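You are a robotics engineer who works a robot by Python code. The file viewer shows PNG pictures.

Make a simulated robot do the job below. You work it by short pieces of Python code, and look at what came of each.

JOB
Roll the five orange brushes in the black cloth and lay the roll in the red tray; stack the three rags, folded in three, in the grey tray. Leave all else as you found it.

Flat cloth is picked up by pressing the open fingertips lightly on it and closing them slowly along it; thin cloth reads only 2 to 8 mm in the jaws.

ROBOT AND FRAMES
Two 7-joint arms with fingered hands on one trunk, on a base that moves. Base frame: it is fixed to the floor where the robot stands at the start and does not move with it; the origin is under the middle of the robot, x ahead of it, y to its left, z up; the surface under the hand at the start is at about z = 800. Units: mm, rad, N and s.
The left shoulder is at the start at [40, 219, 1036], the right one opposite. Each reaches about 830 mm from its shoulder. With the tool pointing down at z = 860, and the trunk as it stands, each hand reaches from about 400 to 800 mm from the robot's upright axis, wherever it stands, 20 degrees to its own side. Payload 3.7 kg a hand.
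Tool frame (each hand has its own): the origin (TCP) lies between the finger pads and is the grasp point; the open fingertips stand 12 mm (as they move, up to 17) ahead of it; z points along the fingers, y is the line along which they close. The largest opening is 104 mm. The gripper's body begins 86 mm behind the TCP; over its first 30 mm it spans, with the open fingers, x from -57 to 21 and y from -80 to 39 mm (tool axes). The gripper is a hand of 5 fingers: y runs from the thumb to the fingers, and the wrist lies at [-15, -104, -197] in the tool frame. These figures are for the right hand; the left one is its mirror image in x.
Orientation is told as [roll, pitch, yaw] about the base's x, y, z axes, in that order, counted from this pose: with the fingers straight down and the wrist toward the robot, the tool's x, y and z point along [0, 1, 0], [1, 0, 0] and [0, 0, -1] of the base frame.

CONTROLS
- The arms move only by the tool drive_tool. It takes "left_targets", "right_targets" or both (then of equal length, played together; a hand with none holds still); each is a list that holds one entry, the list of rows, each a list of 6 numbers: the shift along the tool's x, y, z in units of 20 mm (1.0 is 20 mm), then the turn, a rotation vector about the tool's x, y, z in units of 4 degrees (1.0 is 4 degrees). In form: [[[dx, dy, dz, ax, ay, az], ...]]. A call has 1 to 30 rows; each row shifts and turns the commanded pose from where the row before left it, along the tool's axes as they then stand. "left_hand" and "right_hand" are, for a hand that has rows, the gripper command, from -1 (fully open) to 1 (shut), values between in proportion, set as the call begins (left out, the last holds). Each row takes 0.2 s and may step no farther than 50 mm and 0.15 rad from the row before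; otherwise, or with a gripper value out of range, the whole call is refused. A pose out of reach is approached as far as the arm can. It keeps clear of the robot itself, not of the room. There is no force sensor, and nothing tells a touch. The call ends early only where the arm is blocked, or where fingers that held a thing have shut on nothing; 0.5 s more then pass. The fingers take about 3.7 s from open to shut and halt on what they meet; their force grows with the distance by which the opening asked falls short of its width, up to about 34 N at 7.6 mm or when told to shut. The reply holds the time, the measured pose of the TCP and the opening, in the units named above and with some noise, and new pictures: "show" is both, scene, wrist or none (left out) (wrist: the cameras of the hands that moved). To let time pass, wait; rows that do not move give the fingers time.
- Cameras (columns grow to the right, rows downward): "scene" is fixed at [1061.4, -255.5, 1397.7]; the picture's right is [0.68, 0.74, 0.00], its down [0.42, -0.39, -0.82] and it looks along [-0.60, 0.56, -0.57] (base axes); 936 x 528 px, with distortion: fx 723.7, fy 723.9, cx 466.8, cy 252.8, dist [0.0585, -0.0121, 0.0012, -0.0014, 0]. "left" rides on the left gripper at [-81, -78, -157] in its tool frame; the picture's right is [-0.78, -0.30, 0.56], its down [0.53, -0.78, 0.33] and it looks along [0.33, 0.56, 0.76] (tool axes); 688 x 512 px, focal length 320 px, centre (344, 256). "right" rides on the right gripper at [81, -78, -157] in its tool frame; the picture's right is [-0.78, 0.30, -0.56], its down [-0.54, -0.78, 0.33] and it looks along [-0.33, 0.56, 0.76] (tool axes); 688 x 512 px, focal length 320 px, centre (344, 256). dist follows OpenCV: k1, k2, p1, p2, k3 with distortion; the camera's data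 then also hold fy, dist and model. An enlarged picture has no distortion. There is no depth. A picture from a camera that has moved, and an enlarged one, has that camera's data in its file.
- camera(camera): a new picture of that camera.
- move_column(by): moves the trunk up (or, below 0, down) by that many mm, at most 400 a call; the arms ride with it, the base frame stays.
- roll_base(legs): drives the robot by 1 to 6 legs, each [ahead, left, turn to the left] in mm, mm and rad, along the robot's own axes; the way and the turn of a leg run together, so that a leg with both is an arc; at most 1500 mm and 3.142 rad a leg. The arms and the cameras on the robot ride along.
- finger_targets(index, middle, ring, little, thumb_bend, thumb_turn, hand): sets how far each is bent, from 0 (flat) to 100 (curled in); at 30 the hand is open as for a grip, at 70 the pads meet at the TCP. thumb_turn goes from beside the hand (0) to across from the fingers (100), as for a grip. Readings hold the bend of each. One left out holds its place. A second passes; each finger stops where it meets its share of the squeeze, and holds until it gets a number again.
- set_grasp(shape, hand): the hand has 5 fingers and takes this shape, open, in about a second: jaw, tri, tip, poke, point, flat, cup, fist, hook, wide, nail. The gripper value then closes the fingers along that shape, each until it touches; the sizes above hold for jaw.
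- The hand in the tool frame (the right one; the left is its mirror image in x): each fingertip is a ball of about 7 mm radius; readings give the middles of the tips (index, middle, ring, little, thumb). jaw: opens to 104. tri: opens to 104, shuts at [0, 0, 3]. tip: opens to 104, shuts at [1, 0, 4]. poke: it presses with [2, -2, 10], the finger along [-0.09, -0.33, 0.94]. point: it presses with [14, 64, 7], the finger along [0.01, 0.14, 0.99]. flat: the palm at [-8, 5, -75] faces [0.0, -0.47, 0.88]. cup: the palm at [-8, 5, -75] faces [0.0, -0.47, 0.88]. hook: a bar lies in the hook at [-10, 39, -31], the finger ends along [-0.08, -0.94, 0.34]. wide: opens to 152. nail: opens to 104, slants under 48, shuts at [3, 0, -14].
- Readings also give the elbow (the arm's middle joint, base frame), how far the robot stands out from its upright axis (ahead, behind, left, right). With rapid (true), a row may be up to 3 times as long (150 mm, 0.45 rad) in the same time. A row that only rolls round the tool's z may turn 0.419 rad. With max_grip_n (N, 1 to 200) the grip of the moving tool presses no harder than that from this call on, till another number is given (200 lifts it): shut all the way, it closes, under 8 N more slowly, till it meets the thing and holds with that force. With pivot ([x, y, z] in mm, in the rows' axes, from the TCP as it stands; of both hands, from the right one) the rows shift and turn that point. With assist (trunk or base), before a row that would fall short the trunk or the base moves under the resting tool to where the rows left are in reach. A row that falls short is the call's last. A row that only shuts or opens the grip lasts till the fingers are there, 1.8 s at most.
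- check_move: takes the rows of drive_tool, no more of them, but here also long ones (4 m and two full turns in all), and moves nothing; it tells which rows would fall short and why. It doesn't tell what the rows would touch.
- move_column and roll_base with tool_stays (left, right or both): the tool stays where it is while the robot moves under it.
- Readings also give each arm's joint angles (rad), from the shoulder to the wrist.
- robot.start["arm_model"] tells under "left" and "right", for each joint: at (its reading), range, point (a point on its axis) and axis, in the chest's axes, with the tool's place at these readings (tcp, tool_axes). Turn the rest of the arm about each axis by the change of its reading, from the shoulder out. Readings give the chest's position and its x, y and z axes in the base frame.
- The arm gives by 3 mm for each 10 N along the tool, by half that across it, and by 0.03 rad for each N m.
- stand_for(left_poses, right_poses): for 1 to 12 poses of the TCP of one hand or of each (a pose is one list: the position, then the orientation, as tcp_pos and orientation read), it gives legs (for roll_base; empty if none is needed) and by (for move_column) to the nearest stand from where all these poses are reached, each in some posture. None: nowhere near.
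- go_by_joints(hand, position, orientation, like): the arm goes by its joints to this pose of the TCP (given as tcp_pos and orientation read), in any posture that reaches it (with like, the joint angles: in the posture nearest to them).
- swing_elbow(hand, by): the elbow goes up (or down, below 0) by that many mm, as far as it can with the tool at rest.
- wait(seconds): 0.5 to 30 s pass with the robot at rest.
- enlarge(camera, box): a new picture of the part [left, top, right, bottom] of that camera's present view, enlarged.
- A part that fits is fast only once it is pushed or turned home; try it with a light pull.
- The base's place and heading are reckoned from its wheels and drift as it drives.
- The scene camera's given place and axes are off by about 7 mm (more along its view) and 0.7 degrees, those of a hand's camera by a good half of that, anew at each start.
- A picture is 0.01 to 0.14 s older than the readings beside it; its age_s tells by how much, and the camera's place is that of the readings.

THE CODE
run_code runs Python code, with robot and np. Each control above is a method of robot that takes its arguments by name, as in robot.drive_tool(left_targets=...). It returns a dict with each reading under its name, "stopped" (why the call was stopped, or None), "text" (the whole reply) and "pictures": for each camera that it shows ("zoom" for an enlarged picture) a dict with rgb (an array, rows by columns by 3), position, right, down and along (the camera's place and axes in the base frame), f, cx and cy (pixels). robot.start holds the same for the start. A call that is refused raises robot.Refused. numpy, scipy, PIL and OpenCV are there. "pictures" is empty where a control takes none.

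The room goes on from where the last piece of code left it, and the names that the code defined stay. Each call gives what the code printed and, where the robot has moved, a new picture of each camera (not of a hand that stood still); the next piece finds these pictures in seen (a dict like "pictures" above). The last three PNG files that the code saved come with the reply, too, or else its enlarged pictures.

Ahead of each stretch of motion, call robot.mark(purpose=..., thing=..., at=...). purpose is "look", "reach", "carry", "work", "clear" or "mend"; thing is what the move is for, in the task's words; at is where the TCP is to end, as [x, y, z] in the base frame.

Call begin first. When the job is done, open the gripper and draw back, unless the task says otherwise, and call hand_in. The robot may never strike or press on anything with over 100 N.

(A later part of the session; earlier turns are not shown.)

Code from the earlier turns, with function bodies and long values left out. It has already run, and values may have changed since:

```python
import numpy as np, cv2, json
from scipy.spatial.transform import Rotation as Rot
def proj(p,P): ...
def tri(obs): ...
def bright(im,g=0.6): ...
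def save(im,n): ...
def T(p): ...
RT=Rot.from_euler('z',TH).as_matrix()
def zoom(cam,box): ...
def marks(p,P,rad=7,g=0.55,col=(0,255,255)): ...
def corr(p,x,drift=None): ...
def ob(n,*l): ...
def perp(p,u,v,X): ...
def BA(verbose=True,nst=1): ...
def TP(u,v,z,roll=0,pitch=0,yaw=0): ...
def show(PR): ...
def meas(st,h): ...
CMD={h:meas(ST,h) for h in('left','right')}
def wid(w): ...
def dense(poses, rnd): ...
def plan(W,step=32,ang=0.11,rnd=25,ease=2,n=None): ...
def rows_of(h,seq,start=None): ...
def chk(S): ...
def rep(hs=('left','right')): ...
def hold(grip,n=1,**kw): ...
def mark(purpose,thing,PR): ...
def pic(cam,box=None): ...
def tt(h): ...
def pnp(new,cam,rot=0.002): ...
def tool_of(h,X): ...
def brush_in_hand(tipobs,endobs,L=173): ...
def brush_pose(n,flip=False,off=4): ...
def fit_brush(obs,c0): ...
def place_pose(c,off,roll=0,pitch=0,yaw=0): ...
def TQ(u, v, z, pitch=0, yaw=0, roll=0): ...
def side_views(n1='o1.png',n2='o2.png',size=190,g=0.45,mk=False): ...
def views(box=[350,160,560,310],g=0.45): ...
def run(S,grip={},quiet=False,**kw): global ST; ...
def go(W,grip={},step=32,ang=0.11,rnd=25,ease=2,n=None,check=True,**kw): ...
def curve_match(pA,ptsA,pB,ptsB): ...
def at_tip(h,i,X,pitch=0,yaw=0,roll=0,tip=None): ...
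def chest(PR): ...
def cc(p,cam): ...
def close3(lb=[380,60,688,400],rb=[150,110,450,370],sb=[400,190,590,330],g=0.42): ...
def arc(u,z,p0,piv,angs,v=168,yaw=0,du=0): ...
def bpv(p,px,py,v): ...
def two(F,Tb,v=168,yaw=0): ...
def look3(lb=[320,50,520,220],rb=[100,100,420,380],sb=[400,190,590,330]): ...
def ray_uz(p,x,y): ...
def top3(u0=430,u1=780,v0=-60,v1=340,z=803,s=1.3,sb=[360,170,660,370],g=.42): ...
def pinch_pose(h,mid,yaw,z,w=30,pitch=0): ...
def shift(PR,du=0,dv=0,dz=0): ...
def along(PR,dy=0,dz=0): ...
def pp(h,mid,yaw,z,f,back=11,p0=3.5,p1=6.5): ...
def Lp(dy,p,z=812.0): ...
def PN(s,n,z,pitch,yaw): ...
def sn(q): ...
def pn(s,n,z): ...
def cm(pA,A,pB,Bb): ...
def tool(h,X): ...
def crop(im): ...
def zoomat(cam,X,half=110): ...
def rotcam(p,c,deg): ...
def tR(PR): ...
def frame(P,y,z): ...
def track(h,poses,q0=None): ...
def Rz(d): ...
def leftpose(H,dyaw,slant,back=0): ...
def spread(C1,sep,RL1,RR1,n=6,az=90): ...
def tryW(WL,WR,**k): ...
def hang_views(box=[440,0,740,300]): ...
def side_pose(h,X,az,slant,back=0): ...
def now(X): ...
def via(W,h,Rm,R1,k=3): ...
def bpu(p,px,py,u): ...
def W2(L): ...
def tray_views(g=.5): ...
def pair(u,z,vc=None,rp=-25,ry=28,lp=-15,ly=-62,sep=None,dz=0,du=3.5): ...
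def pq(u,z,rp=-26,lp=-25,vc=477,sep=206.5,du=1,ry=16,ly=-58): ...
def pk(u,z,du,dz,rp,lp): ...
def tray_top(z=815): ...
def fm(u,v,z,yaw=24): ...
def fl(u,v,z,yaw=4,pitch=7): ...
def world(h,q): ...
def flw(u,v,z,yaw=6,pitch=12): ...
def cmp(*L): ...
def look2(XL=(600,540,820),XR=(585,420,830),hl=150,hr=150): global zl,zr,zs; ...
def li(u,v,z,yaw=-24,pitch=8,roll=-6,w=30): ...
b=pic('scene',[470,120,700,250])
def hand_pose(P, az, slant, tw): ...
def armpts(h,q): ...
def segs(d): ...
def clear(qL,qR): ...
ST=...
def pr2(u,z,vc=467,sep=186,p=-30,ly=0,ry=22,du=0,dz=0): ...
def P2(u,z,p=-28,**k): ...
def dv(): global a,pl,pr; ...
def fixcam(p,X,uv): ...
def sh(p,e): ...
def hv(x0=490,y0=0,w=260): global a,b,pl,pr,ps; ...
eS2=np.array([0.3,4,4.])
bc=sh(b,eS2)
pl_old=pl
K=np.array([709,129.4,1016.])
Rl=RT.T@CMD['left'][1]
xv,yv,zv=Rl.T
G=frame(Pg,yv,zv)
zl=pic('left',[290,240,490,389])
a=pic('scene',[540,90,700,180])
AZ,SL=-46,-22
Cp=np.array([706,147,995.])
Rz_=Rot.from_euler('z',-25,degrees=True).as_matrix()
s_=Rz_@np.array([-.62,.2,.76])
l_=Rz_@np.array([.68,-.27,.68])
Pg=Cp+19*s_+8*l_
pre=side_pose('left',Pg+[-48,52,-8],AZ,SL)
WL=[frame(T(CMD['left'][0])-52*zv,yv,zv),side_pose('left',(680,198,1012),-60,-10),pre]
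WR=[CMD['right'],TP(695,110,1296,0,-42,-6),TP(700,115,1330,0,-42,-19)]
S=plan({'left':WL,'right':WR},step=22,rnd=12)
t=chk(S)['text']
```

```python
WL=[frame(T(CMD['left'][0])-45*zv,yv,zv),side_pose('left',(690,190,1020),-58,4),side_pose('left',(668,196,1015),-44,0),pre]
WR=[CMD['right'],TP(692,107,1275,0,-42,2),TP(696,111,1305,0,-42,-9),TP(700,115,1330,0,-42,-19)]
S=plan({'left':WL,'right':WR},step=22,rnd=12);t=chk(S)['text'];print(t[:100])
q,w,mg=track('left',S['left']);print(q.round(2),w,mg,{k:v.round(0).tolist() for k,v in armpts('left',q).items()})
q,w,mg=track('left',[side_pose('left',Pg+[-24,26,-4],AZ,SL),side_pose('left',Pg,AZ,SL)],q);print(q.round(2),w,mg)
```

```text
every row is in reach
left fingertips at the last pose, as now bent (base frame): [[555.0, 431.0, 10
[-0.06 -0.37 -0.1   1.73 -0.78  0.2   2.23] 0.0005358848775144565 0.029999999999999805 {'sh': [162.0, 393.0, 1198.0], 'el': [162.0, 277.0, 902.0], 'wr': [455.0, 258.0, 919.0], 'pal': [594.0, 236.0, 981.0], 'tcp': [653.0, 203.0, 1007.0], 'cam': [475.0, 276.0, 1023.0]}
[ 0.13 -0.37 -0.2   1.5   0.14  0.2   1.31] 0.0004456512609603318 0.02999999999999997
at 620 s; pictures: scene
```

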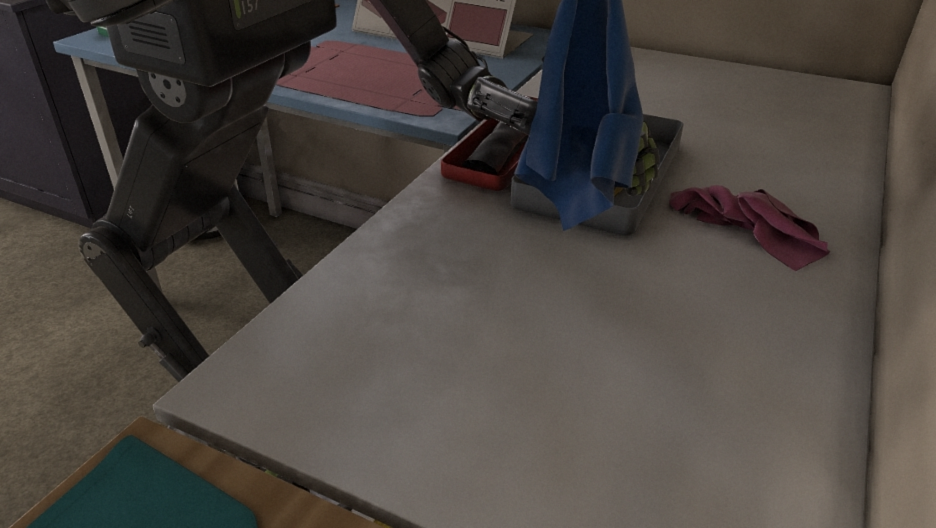

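```python
WL=[frame(T(CMD['left'][0])-34*zv,yv,zv),frame(np.array([712,178,1019]),[.88,.42,.2],[.42,-.9,0]),side_pose('left',(680,190,1022),-48,6)]
WR=[CMD['right'],TP(692,107,1280,0,-42,0),TP(700,115,1330,0,-42,-19)]
mark('reach','blue rag',WL[-1])
go({'left':WL,'right':WR},step=22,rnd=12);robot.wait(seconds=1.0)
hv(480,0,250)
```

```text
left t 623.2 at [681.1, 190.4, 1021.8, -83.9, 0.4, 42.1] err [ 1.1  0.4 -0.2] w 20.8 q [0.44, 0.33, -0.79, 1.96, -0.49, -0.9, 2.46]
right t 623.2 at [698.6, 117.4, 1330.1, -0.4, -42.3, -18.6] err [-1.4  2.4  0.1] w 0.0 q [2.01, 0.27, -1.42, 1.63, 0.59, -1.8, 1.38]
at 626 s; pictures: scene, right, left, o1.png, o2.png
```

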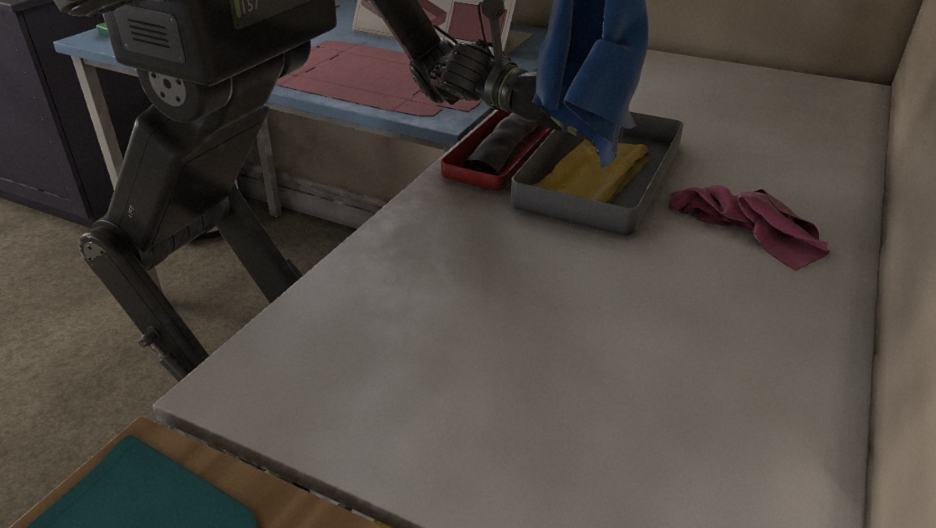

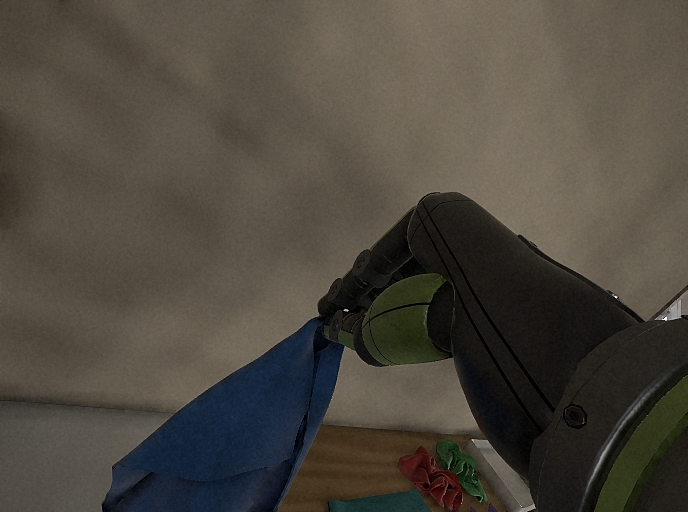

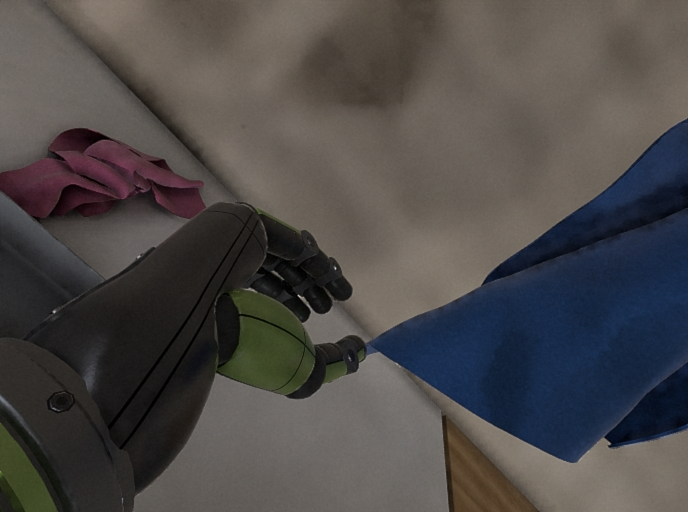

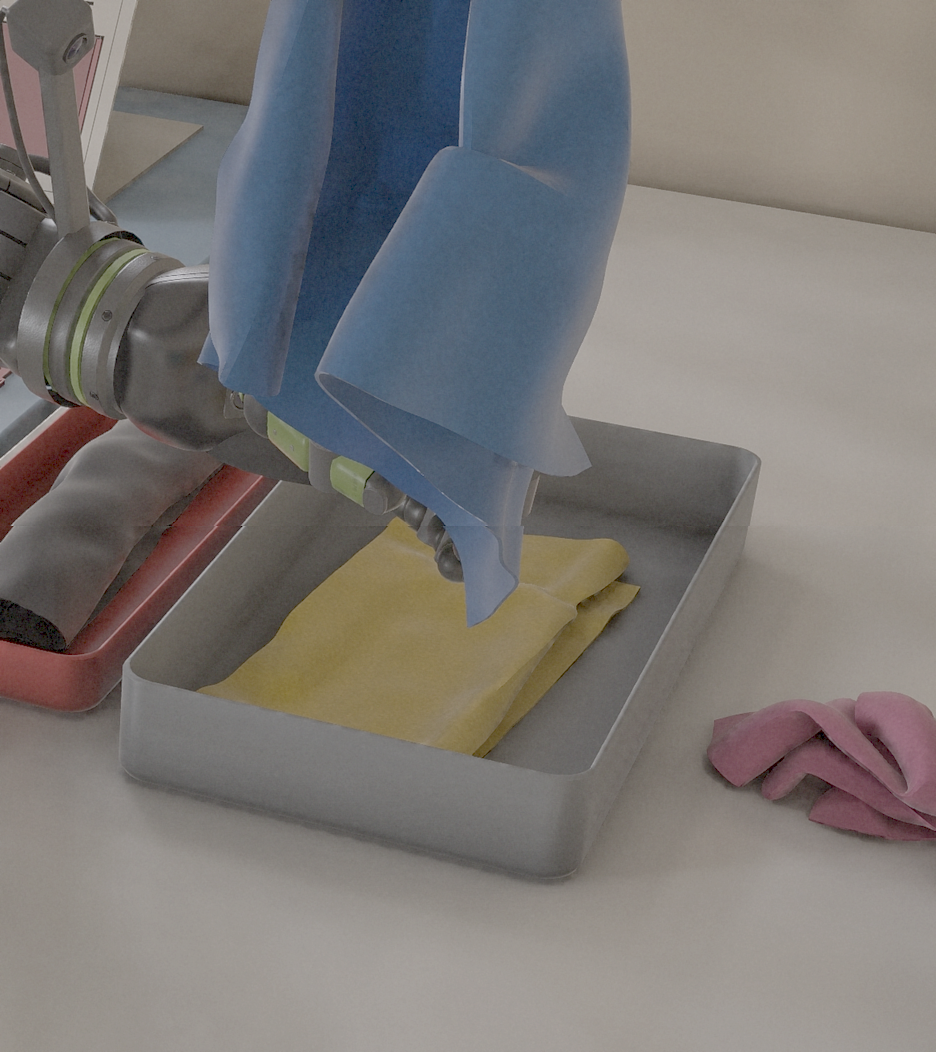

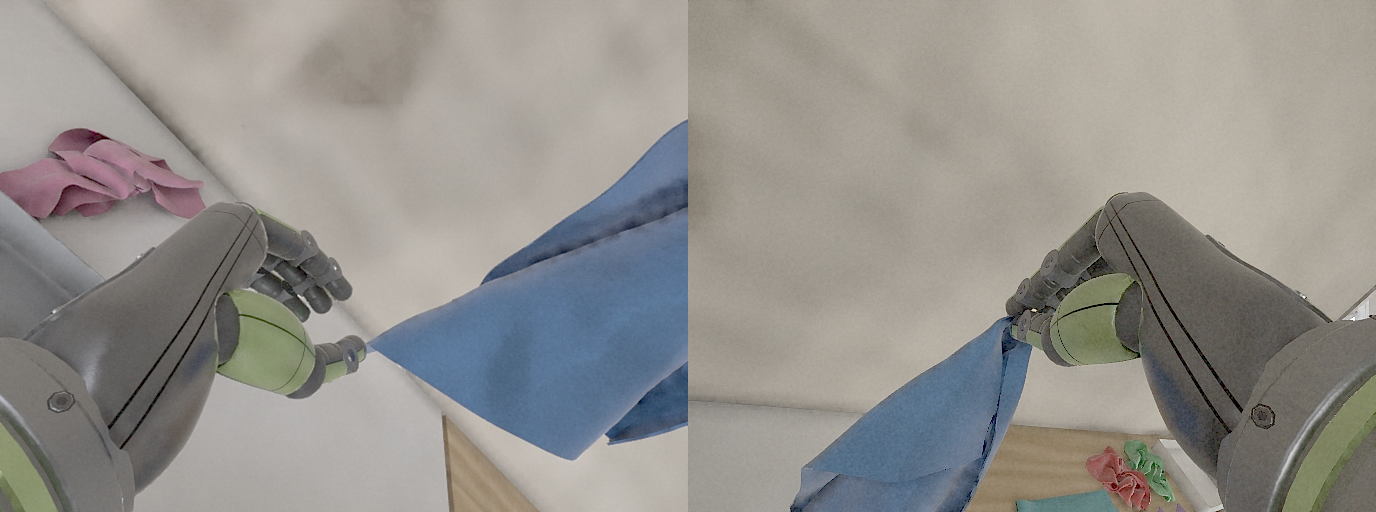

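```python
zl=pic('left',[335,290,495,409]);zs=pic('scene',[555,105,665,167]);zs=sh(zs,eS2)
save(bright(zl['rgb'],.4),'o1.png');save(marks(zs,tt('left'),g=.42),'o2.png')
```

```text
at 626 s; pictures: o1.png, o2.png
```

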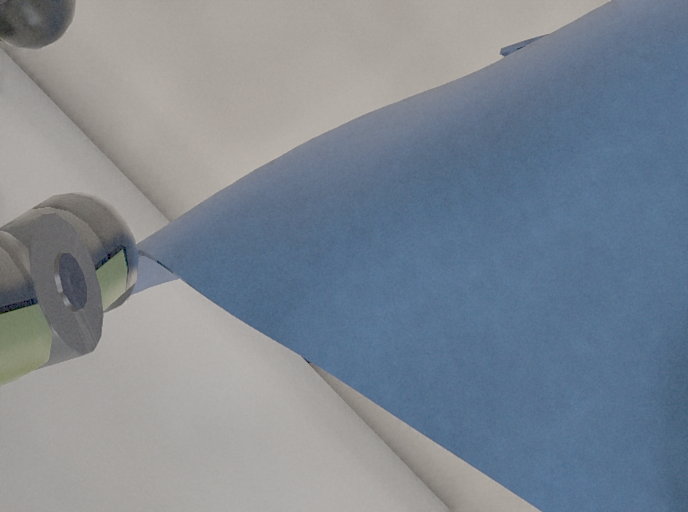

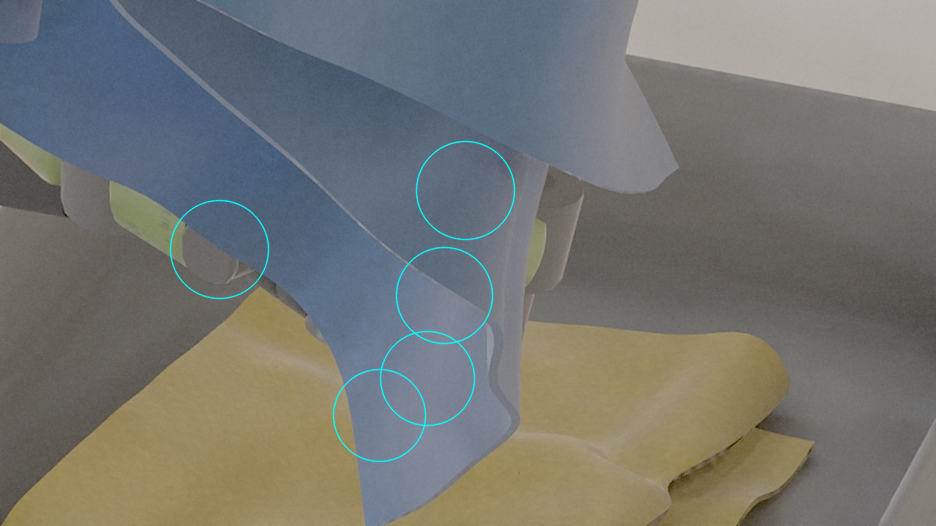

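```python
Es=curve_match(zl,[(140,251),(180,277),(305,357),(420,432),(540,510)],zs,[(365,525),(355,440),(340,360),(310,315),(260,272),(170,215),(60,160),(0,122)])
print('lower');curve_match(zl,[(135,290),(175,280)],zs,[(365,525),(420,505),(470,470),(518,428),(495,380),(497,330),(410,265)])
bc=sh(b,eS2)
for v in (130,140,150): X=bpv(bc,470,99,v);print(X.round(0),proj(zl,X).round(0))
for v in (120,135,150): X=bpv(zs,518,425,v);print('L',X.round(0),proj(zl,X).round(0))
```

```text
[ 696.4  157.  1011.8] [0.0, 0.0]
[ 700.8  147.3 1010.9] [0.0, 0.0]
[ 663.9  149.7 1039.7] [0.0, 0.0]
[ 656.8  138.3 1048.3] [0.0, 0.0]
[ 651.7  127.  1056.4] [0.9, 0.9]
lower
[ 704.7  147.2 1000.4] [0.0, 0.0]
[ 708.7  142.8 1004.6] [0.0, 0.0]
[ 717.  130. 1010.] [[254. 284.]]
[ 714.  140. 1005.] [[191. 269.]]
[ 711.  150. 1000.] [[127. 254.]]
L [ 730.  120. 1033.] [[398. 215.]]
L [ 726.  135. 1026.] [[308. 190.]]
L [ 722.  150. 1018.] [[216. 164.]]
at 626 s; pictures: none, as the robot has not moved
```

```python
AZ,SL=-40,-14
Pg=np.array([700,154,1016.])
W=[side_pose('left',Pg+[-32,16,-7],AZ-2,SL+2),side_pose('left',Pg,AZ,SL)]
S=plan({'left':W},step=10,rnd=10,ang=.09);t=chk(S)['text'];print(t[:100],track('left',S['left']))
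zl_old=zl
if t.startswith('every'):
    mark('reach','blue rag',W[-1])
    run(S,{'left':40});robot.wait(seconds=0.5)
    zl=pic('left',[280,230,460,364]);zs=sh(pic('scene',[555,108,675,176]),eS2)
    save(bright(zl['rgb'],.4),'o1.png');save(marks(zs,tt('left'),g=.42),'o2.png')
```

```text
left hand would fall short: row 8, 9 (row 8: the arm would meet the robot's body; short by 4.0 mm an (array([ 0.13712037, -0.26769829, -0.37758165,  1.61512344, -1.53063229,
       -0.32904839,  2.97197   ]), np.float64(0.02039611213691951), np.float64(0.029999999999999805))
at 626 s; pictures: scene
```

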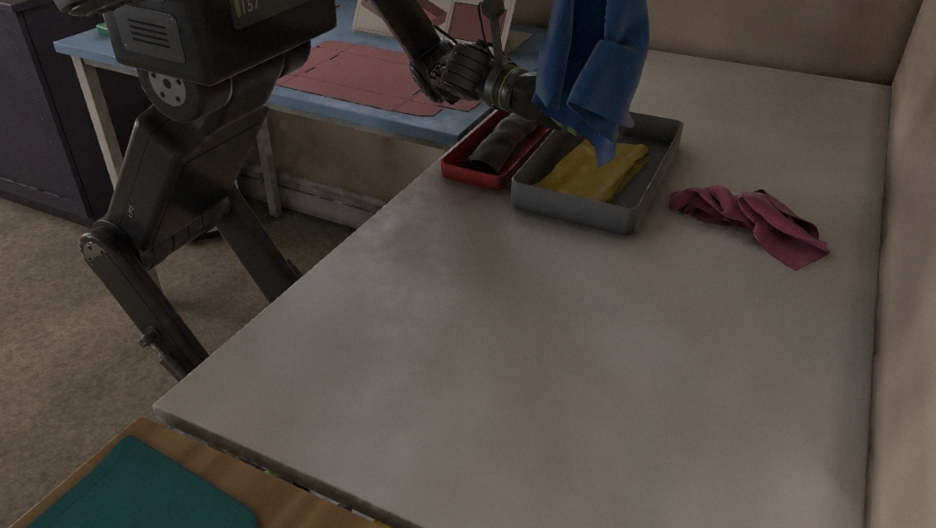

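```python
for AZ,SL,tw in [(-40,-6,90),(-34,-8,90),(-34,-14,90),(-38,-10,80),(-38,-14,75),(-30,-12,80)]:
    W=[hand_pose(Pg+[-32,16,-5],AZ-2,SL+2,tw),hand_pose(Pg,AZ,SL,tw)]
    S=plan({'left':W},step=10,rnd=10,ang=.09);q,w,mg=track('left',S['left']);print(AZ,SL,tw,chk(S)['text'].split('\n')[0][:80],q.round(2),round(w,3))
```

```text
-40 -6 90 every row is in reach [ 0.35  0.06 -0.75  1.69 -1.06 -0.78  2.82] 0.001
-34 -8 90 every row is in reach [ 0.35 -0.   -0.77  1.63 -1.21 -0.87  2.92] 0.001
-34 -14 90 left hand would fall short: row 8, 9, 10 (row 8: joint 7 at its end (1 is at the [ 0.16 -0.16 -0.54  1.59 -1.45 -0.6   2.97] 0.221
-38 -10 80 every row is in reach [ 0.22 -0.12 -0.54  1.59 -1.57 -0.54  2.97] 0.013
-38 -14 75 left hand would fall short: row 6, 7, 8, 9 (row 6: joint 7 at its end (1 is at t [ 0.22  0.   -0.63  1.56 -1.54 -0.65  2.97] 0.235
-30 -12 80 left hand would fall short: row 8, 9 (row 8: joint 7 at its end (1 is at the sho [ 0.31  0.   -0.78  1.52 -1.44 -0.92  2.97] 0.194
at 626 s; pictures: scene
```

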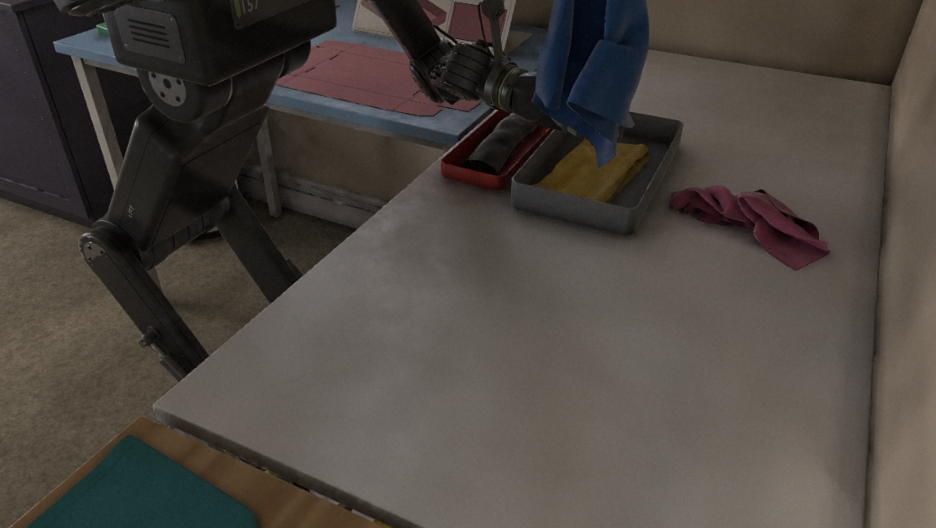

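```python
for AZ,SL,tw in [(-38,-14,108),(-38,-11,104),(-38,-8,100),(-38,-6,92)]:
    W=[hand_pose(Pg+[-32,16,-5],AZ-2,SL+2,tw-3),hand_pose(Pg,AZ,SL,tw)]
    S=plan({'left':W},step=10,rnd=10,ang=.09);q,w,mg=track('left',S['left']);t=chk(S)['text'];print(AZ,SL,tw,t.split('\n')[0][:80],q.round(2),round(w,3))
    if t.startswith('every') and q[1]>-.2: break
zl_old=zl
if t.startswith('every'):
    mark('reach','blue rag',W[-1])
    run(S,{'left':40});robot.wait(seconds=0.5)
    zl=pic('left',[280,230,460,364]);zs=sh(pic('scene',[555,108,675,176]),eS2)
    save(bright(zl['rgb'],.4),'o1.png');save(marks(zs,tt('left'),g=.42),'o2.png')
```

```text
-38 -14 108 every row is in reach [ 0.28 -0.04 -0.65  1.69 -0.99 -0.72  2.97] 0.001
left t 628.8 at [701.6, 153.9, 1016.1, -104.2, 17.8, 47.7] err [ 1.6 -0.1  0.1] w 38.1 q [0.3, -0.03, -0.67, 1.7, -0.96, -0.75, 2.96]
at 629 s; pictures: scene, left, o1.png, o2.png
```

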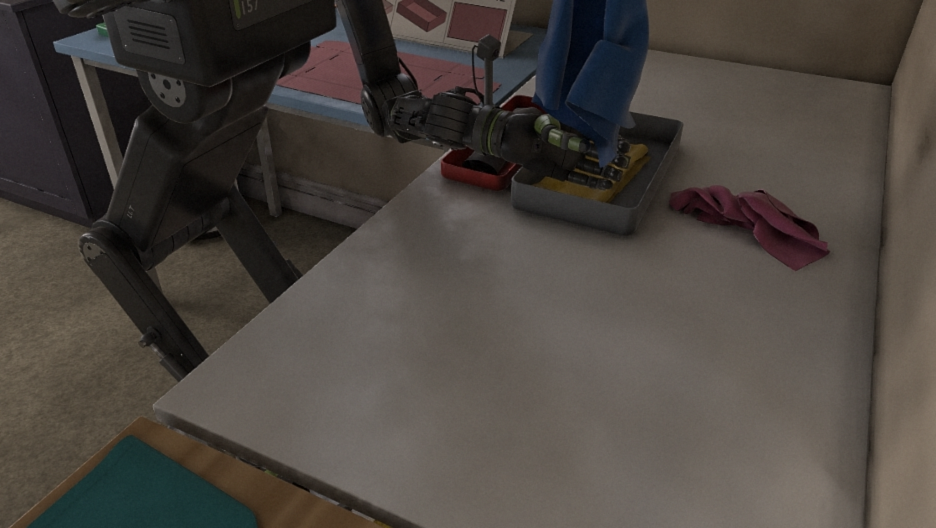

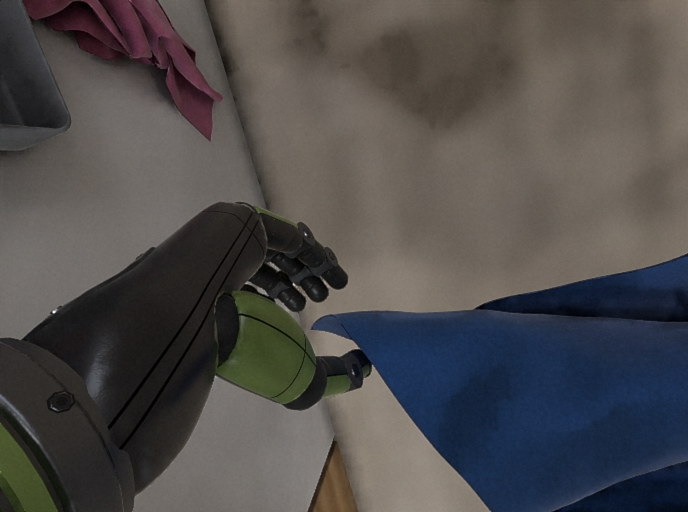

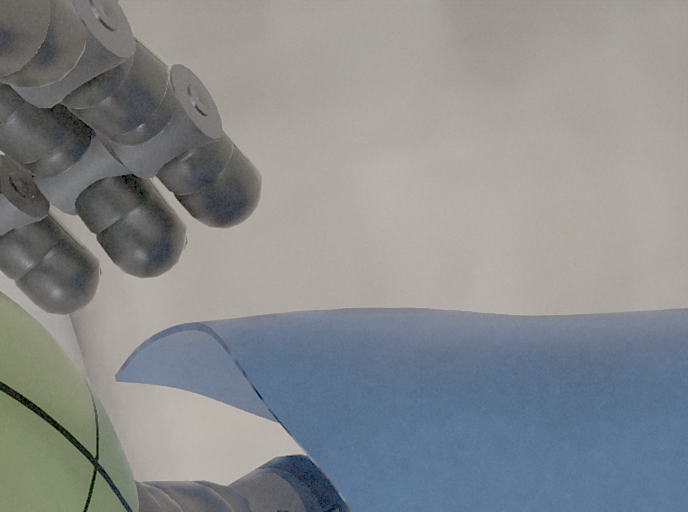

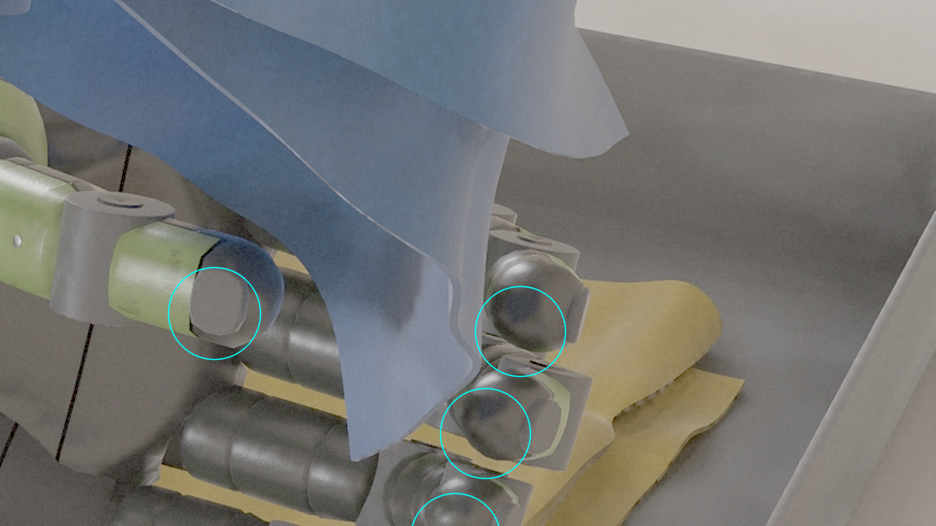

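```python
TT=tt('left');e_=(fixcam(zs,TT[0],(533,300))+fixcam(zs,TT[4],(228,290)))/2;zs2=sh(zs,e_);print(e_)
Pm,Rm=meas(ST,'left');Pm=T(Pm);Rm=RT.T@Rm
X,e=tri([(zl,116,378),(zs2,353,461)]);print('C',((X-Pm)@Rm).round(0),e)
Es=curve_match(zl,[(150,340),(200,324),(230,355),(278,422),(350,510)],zs2,[(353,461),(345,400),(335,340),(315,285),(290,250),(240,215),(130,145),(0,80)])
print(((Es-Pm)@Rm).round(0))
El=curve_match(zl,[(180,388),(270,418)],zs2,[(353,461),(420,425),(472,375),(455,325),(455,280),(380,230)]);print(((El-Pm)@Rm).round(0))
```

```text
[-0.90395833 -2.12898143 -3.78271868]
C [22.  4.  1.] [0.3, 0.3]
[ 697.9  156.4 1005.8] [0.0, 0.0]
[ 686.6  162.3 1019.2] [0.0, 0.0]
[ 690.1  155.5 1020.9] [0.0, 0.0]
[ 699.6  139.5 1021.9] [0.0, 0.0]
[ 708.2  118.3 1026.8] [0.0, 0.0]
[[  9.   3.  -7.]
 [ -6.  -5. -16.]
 [ -5.  -8.  -9.]
 [  0. -13.   8.]
 [  4. -24.  29.]]
[ 711.5  141.6 1002.1] [0.1, 0.1]
[ 719.8  130.3 1013.3] [0.0, 0.0]
[[18.  2. 12.]
 [11. -4. 27.]]
at 629 s; pictures: none, as the robot has not moved
```

```python
G=(CMD['left'][0]-2.5*CMD['left'][1][:,2],CMD['left'][1])
mark('reach','blue rag',G)
run({'left':[G]*8},{'left':0},max_grip_n=20)
zl=pic('left',[280,230,460,364]);zs=sh(pic('scene',[555,108,675,176]),eS2)
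save(bright(zl['rgb'],.4),'o1.png');save(bright(zs['rgb'],.42),'o2.png')
```

```text
left t 631.3 at [699.8, 154.9, 1015.8, -104.1, 17.8, 47.7] err [ 1.7 -0.6  0.4] w 0.0 q [0.3, -0.03, -0.67, 1.7, -0.96, -0.75, 2.96]
at 632 s; pictures: scene, left, o1.png, o2.png
```

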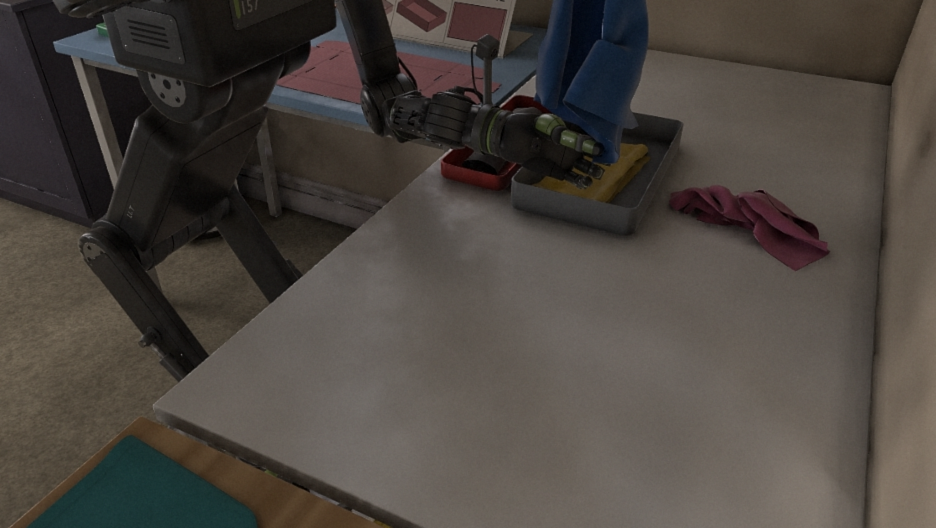

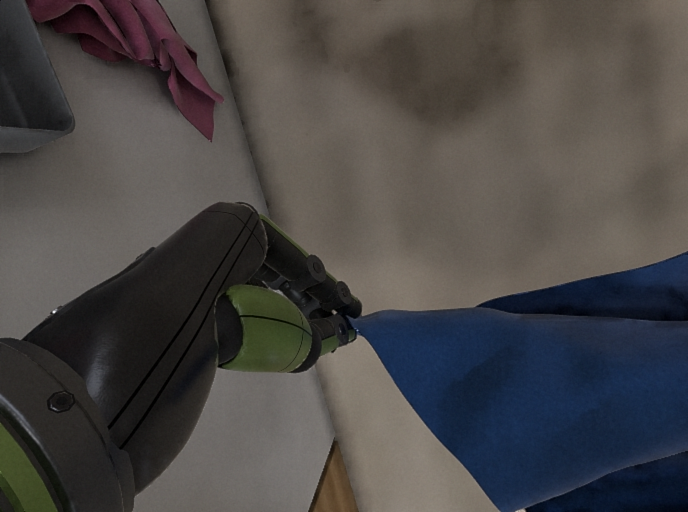

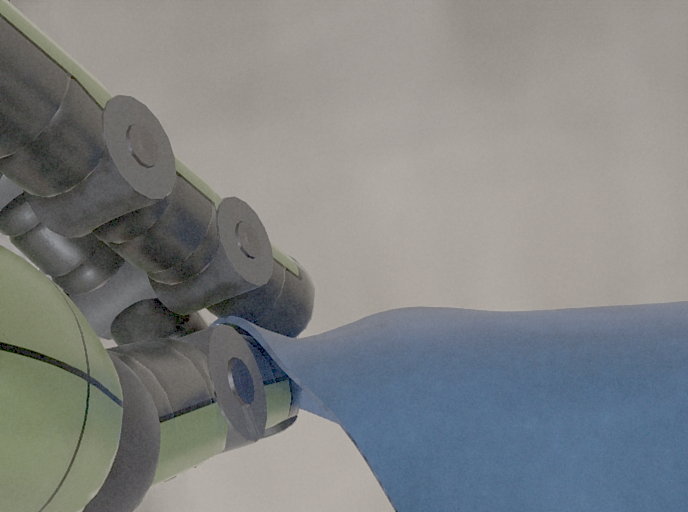

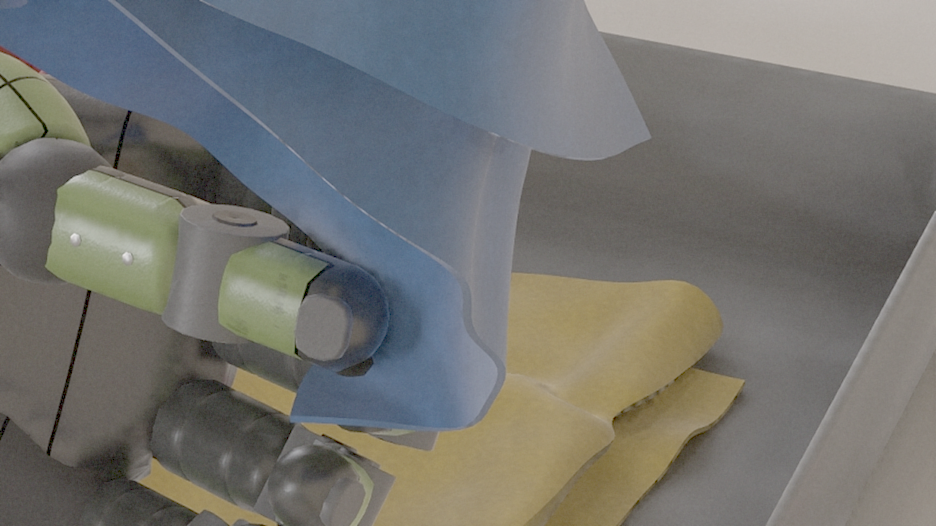

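```python
WL=[hand_pose((715,225,1090),-36,-4,110),hand_pose((732,268,1190),-30,0,122),hand_pose((742,280,1240),-26,4,135)]
WR=[TP(705,40,1270,0,-42,-5),TP(715,30,1140,10,-36,15),TP(722,120,1030,22,-28,22)]
S,t=tryW(WL,WR,step=30,rnd=50);print(t,len(S['left']),[round(np.linalg.norm(x[0]-y[0])) for x,y in zip(S['left'],S['right'])])
qL=np.array(ST['left_joint angles']);qR=np.array(ST['right_joint angles'])
for i in range(0,len(S['left']),2):
    qL=track('left',S['left'][max(0,i-1):i+1],qL)[0];qR=track('right',S['right'][max(0,i-1):i+1],qR)[0];print(i,clear(qL,qR),qL.round(1))
if t.startswith('every'):
    mark('work','blue rag',WL[-1])
    run(S)
    hv(500,0,300)
```

```text
every row is in reach 15 [307, 289, 269, 254, 240, 228, 221, 224, 230, 235, 237, 241, 251, 260, 265]
0 [(306, 'cam', 'cam'), (311, 'cam', 'hand')] [ 0.3 -0.  -0.7  1.7 -0.9 -0.8  2.9]
2 [(240, 'cam', 'cam'), (276, 'cam', 'hand')] [ 0.4  0.1 -0.6  1.9 -0.6 -0.9  2.7]
4 [(205, 'cam', 'cam'), (250, 'hand', 'cam')] [ 0.5  0.1 -0.6  2.  -0.4 -1.1  2.5]
6 [(218, 'hand', 'cam'), (220, 'fa', 'cam')] [ 0.6  0.1 -0.5  2.  -0.3 -1.4  2.5]
8 [(230, 'hand', 'cam'), (231, 'fa', 'cam')] [ 0.8  0.  -0.4  2.  -0.2 -1.5  2.4]
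10 [(239, 'hand', 'cam'), (242, 'fa', 'cam')] [ 0.9 -0.  -0.3  1.9 -0.2 -1.7  2.4]
12 [(248, 'hand', 'cam'), (252, 'fa', 'cam')] [ 1.  -0.1 -0.3  1.9 -0.2 -1.8  2.4]
14 [(257, 'fa', 'cam'), (257, 'hand', 'cam')] [ 1.  -0.1 -0.3  1.8 -0.2 -1.8  2.5]
left t 635.8 at [744.9, 278.8, 1239.2, -84.0, 44.9, 68.4] err [ 2.9 -1.2 -0.8] w 0.0 q [1.06, -0.0, -0.35, 1.82, -0.06, -1.83, 2.57]
right t 635.8 at [721.0, 118.2, 1029.9, 21.7, -27.7, 21.9] err [-1.  -1.8 -0.1] w 0.0 q [1.46, 0.77, -1.59, 1.7, 0.87, -0.37, 1.02]
at 637 s; pictures: scene, right, left, o1.png, o2.png
```

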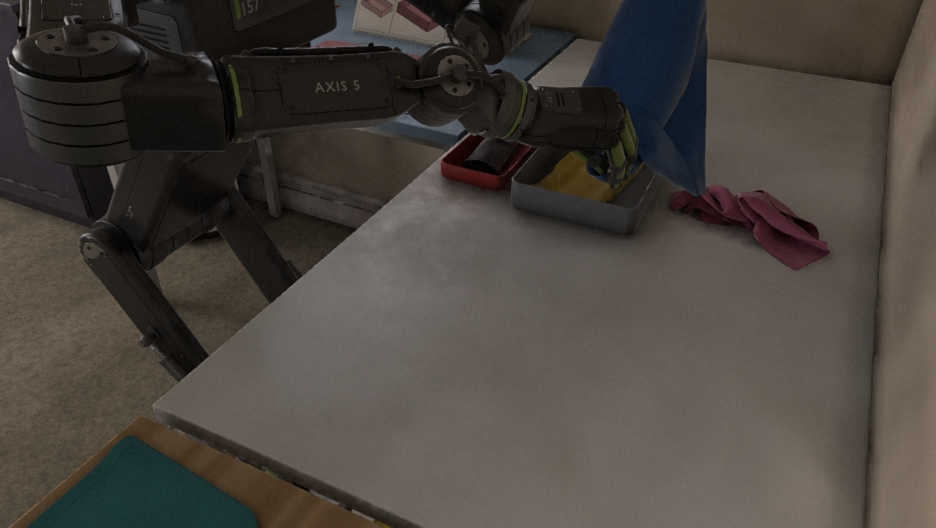

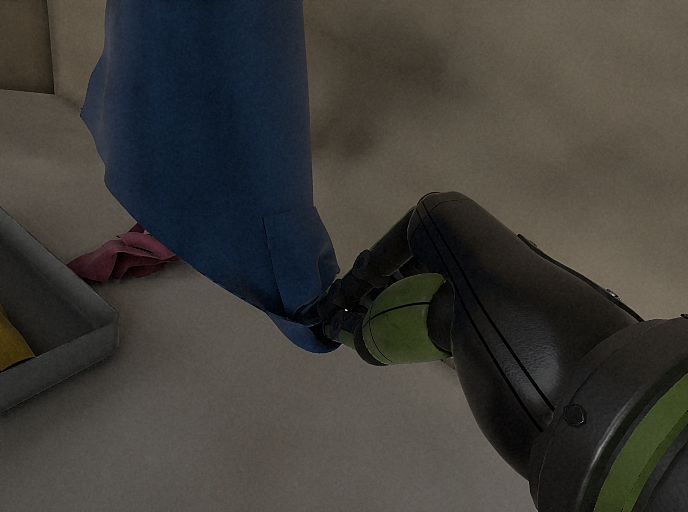

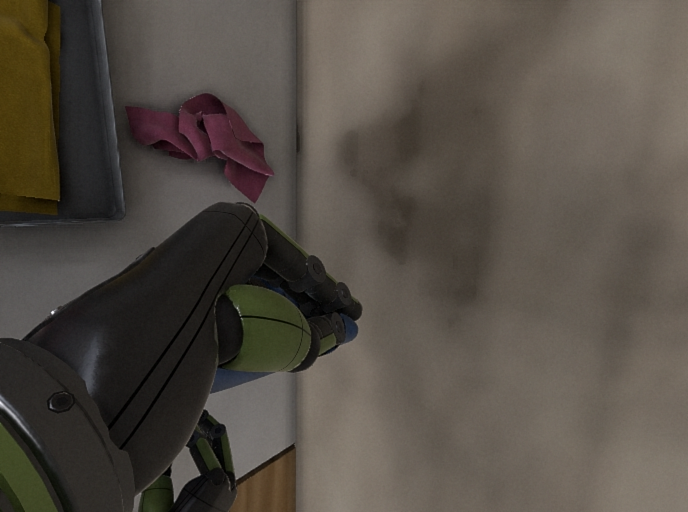

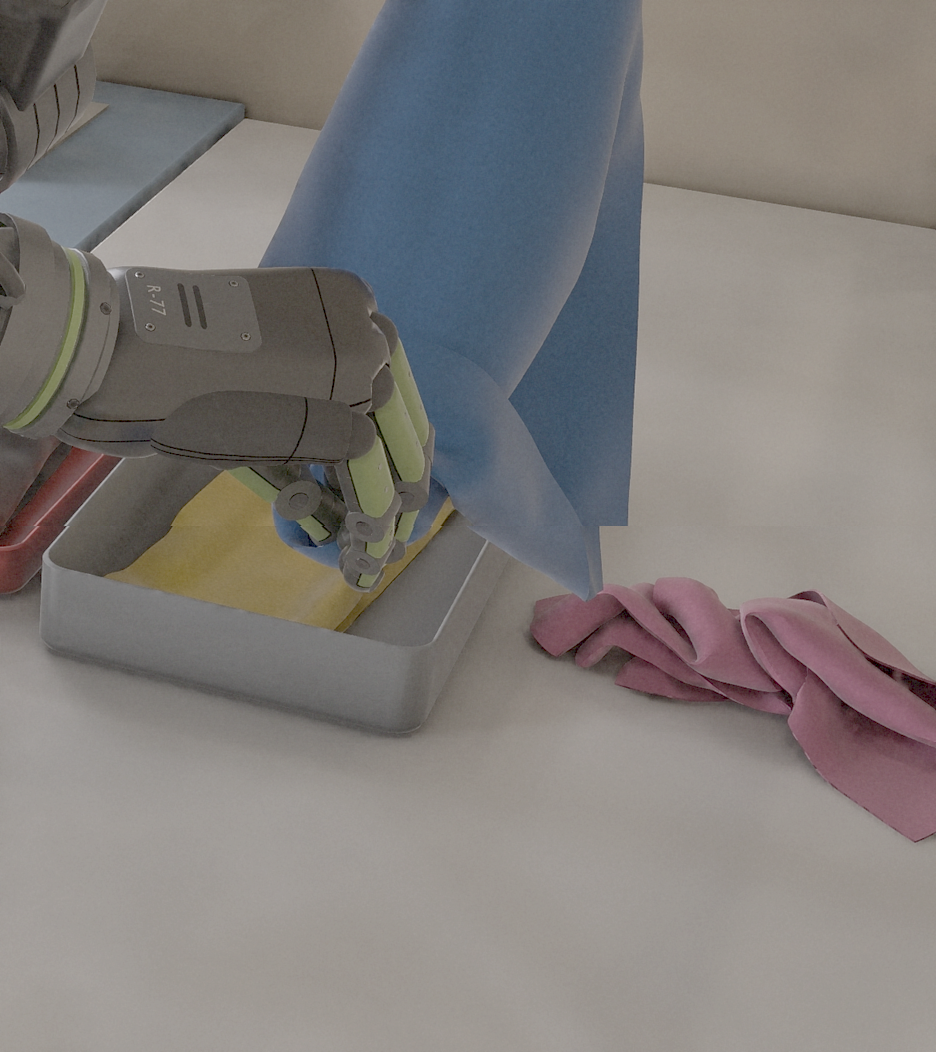

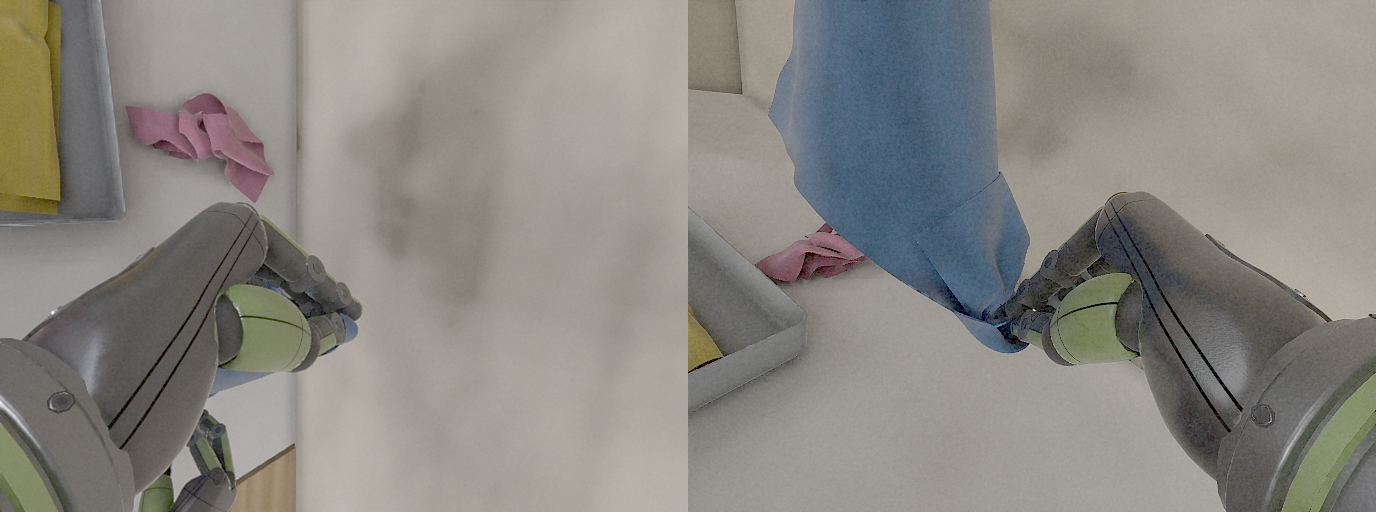

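```python
mark('clear','blue rag',side_pose('right',(610,130,1070),50,16))
run({'right':[CMD['right']]*3},{'right':44},quiet=True)
WR=[TP(700,85,1062,30,-22,12),side_pose('right',(640,95,1075),62,28),side_pose('right',(610,130,1070),50,16)]
WL=[hand_pose((743,279,1240),-26,2,145),hand_pose((744,277,1240),-25,-1,158),hand_pose((745,275,1240),-24,-4,172)]
S,t=tryW(WL,WR,step=26,rnd=30,ang=.13);print(t,len(S['left']),track('right',S['right']))
if t.startswith('every'):
    run(S);robot.wait(seconds=1.5)
    hv(520,0,250)
```

```text
every row is in reach 13 (array([ 0.85543726,  0.68049553, -1.16679705,  2.34006894, -0.15258275,
       -1.35305391,  2.60010364]), np.float64(0.00032157102769945947), np.float64(0.17320105754446802))
STOPPED stopped in row 4 (left hand): the arm was blocked; the commanded pose is now the measured one []
left t 641.6 at [747.0, 279.3, 1237.9, -83.8, 49.7, 69.0] err [ 2.   4.3 -2.1] w 0.0 q [1.07, -0.01, -0.33, 1.8, -0.02, -1.84, 2.63]
right t 641.6 at [712.0, 103.9, 1045.2, 26.0, -25.2, 16.9] err [102.  -26.1 -24.8] w 45.0 q [1.47, 0.82, -1.56, 1.76, 0.92, -0.42, 1.07]
Traceback (most recent call last):
  File "code276", line 7, in <module>
    run(S);robot.wait(seconds=1.5)
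    ~~~^^^
  File "code55", line 13, in run
    raise RuntimeError('stopped')
RuntimeError: stopped
at 642 s; pictures: scene, right, left
```

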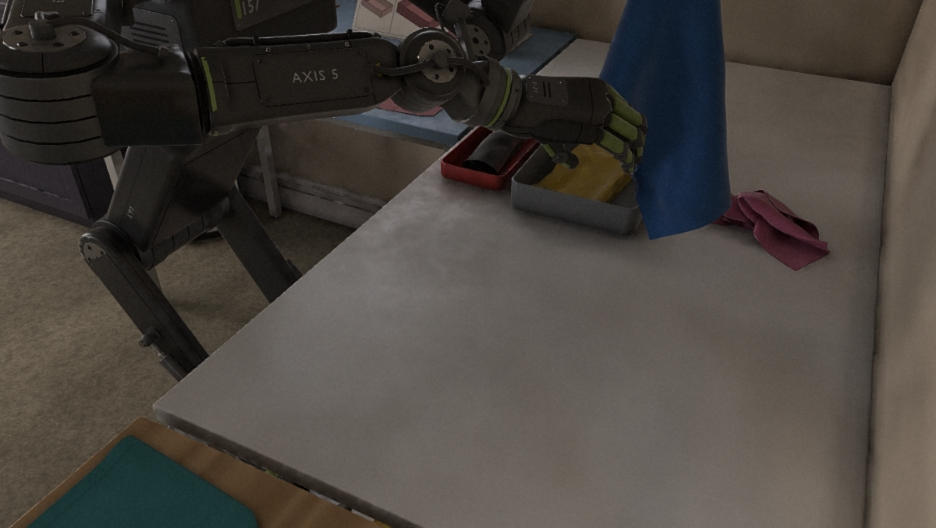

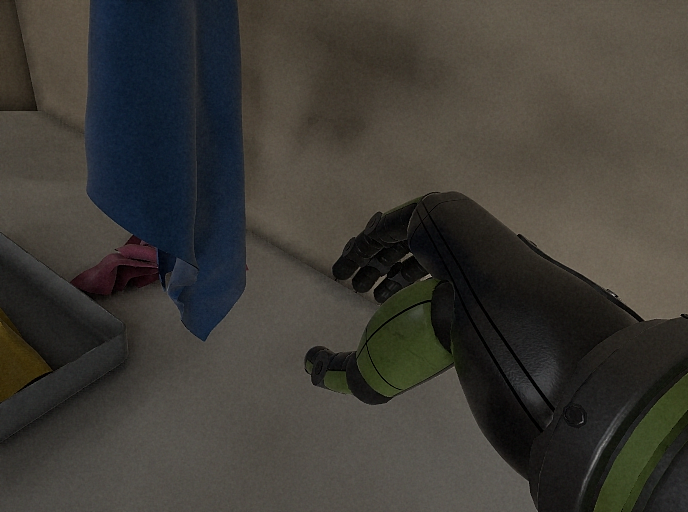

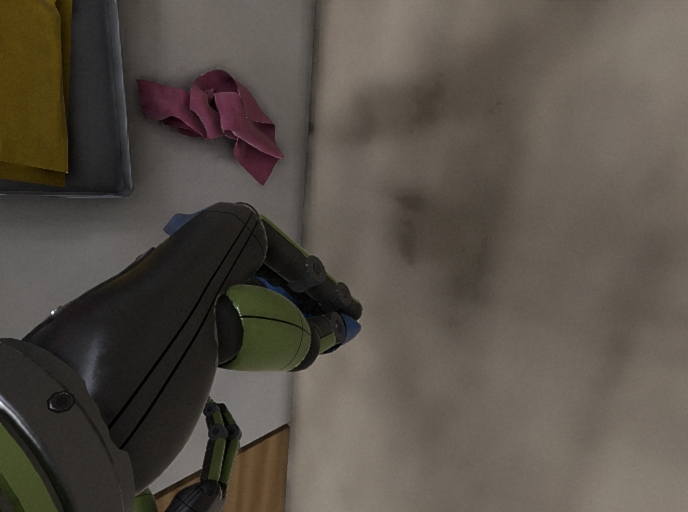

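```python
print(ST['text'])
qL=np.array(ST['left_joint angles']);qR=np.array(ST['right_joint angles']);print(clear(qL,qR));print({k:v.round(0).tolist() for k,v in armpts('left',qL).items()})
for i in range(5): print(show(S['left'][i]))
zz=pic('scene',[330,0,620,163]);save(bright(zz['rgb'],.45),'o1.png')
```

```text
t: 641.6
left_tcp_pos: [606.4, 517.9, 1237.9]
left_orientation: [-1.462, 0.868, 1.553]
left_width: 0.0
left_shape: jaw
left_bend: [70.0, 70.0, 72.0, 72.0, 70.0, 100.0]
left_fingertips: [[-7.1, 1.7, 4.8], [10.0, 5.2, 5.9], [28.8, 0.8, -0.1], [41.8, 2.2, -12.3], [2.7, -2.8, 1.3]]
left_joint angles: [1.068, -0.007, -0.332, 1.803, -0.016, -1.845, 2.634]
left_elbow: [287.1, 516.1, 1061.0]
right_tcp_pos: [633.5, 341.1, 1045.2]
right_orientation: [0.454, -0.44, 0.644]
right_width: 45.0
right_shape: jaw
right_bend: [53.0, 53.0, 53.0, 53.0, 52.0, 100.0]
right_fingertips: [[6.2, 29.6, 4.0], [-10.3, 28.8, 4.4], [-27.0, 29.9, -0.6], [-42.4, 32.3, -12.0], [-0.4, -29.8, 3.7]]
right_joint angles: [1.47, 0.824, -1.56, 1.756, 0.916, -0.424, 1.073]
right_elbow: [451.9, -113.9, 1174.0]
left joints allow a turn about the tool's z of: [4.712, -0.873]
right joints allow a turn about the tool's z of: [2.793, -0.175]
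trunk travel left (down, up): [-434.0, 38.0]
robot x, y, heading: [45.6, 202.0, 0.345]
stands out: [650.0, 320.0, 280.0, 510.0]
chest position: [55.0, 208.0, 1196.2]
chest axes: [[0.9408, 0.339, -0.0039], [-0.339, 0.9408, 0.0004], [0.0038, 0.001, 1.0]]
stopped in row 4 (left hand): the arm was blocked; the commanded pose is now the measured one
[(260, 'hand', 'cam'), (268, 'fa', 'cam')]
{'sh': [163.0, 394.0, 1197.0], 'el': [449.0, 384.0, 1060.0], 'wr': [540.0, 289.0, 1323.0], 'pal': [679.0, 296.0, 1259.0], 'tcp': [746.0, 278.0, 1239.0], 'cam': [617.0, 352.0, 1361.0]}
[742.2, 279.8, 1240.0, -84.7, 46.5, 67.9]
[742.5, 279.5, 1240.0, -85.3, 49.8, 67.5]
[742.9, 279.0, 1240.0, -86.4, 54.4, 66.9]
[743.2, 278.7, 1240.0, -87.3, 57.1, 66.4]
[743.3, 278.4, 1240.0, -88.0, 59.0, 66.0]
at 644 s; pictures: o1.png
```

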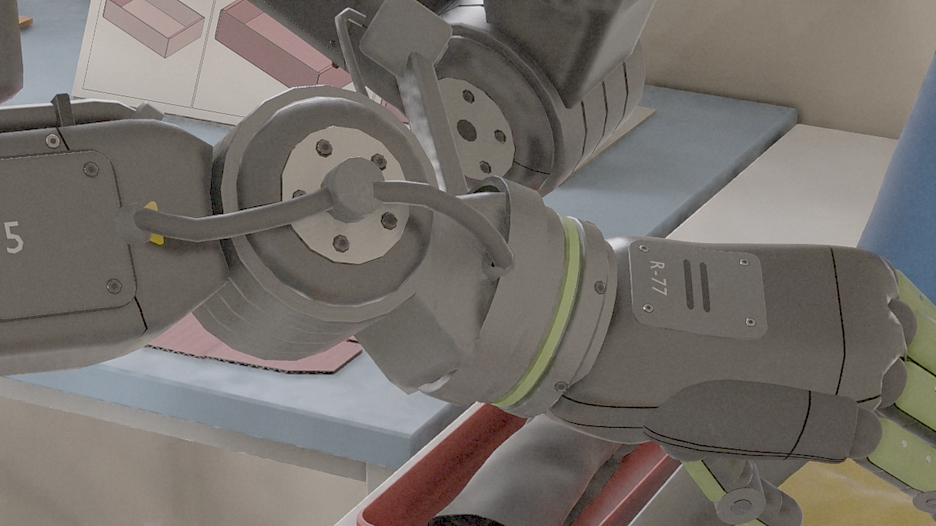

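```python
WR=[TP(695,85,1062,32,-22,10),side_pose('right',(640,95,1075),62,28),side_pose('right',(610,130,1070),50,16)]
mark('clear','blue rag',WR[-1])
go({'right':WR},step=26,rnd=30,ang=.13)
hv(520,0,250)
```

```text
right t 647.1 at [607.9, 129.9, 1070.7, 74.1, 0.0, -40.2] err [-2.1 -0.1  0.7] w 45.0 q [0.83, 0.68, -1.14, 2.35, -0.16, -1.35, 2.58]
at 647 s; pictures: scene, right, o1.png, o2.png
```

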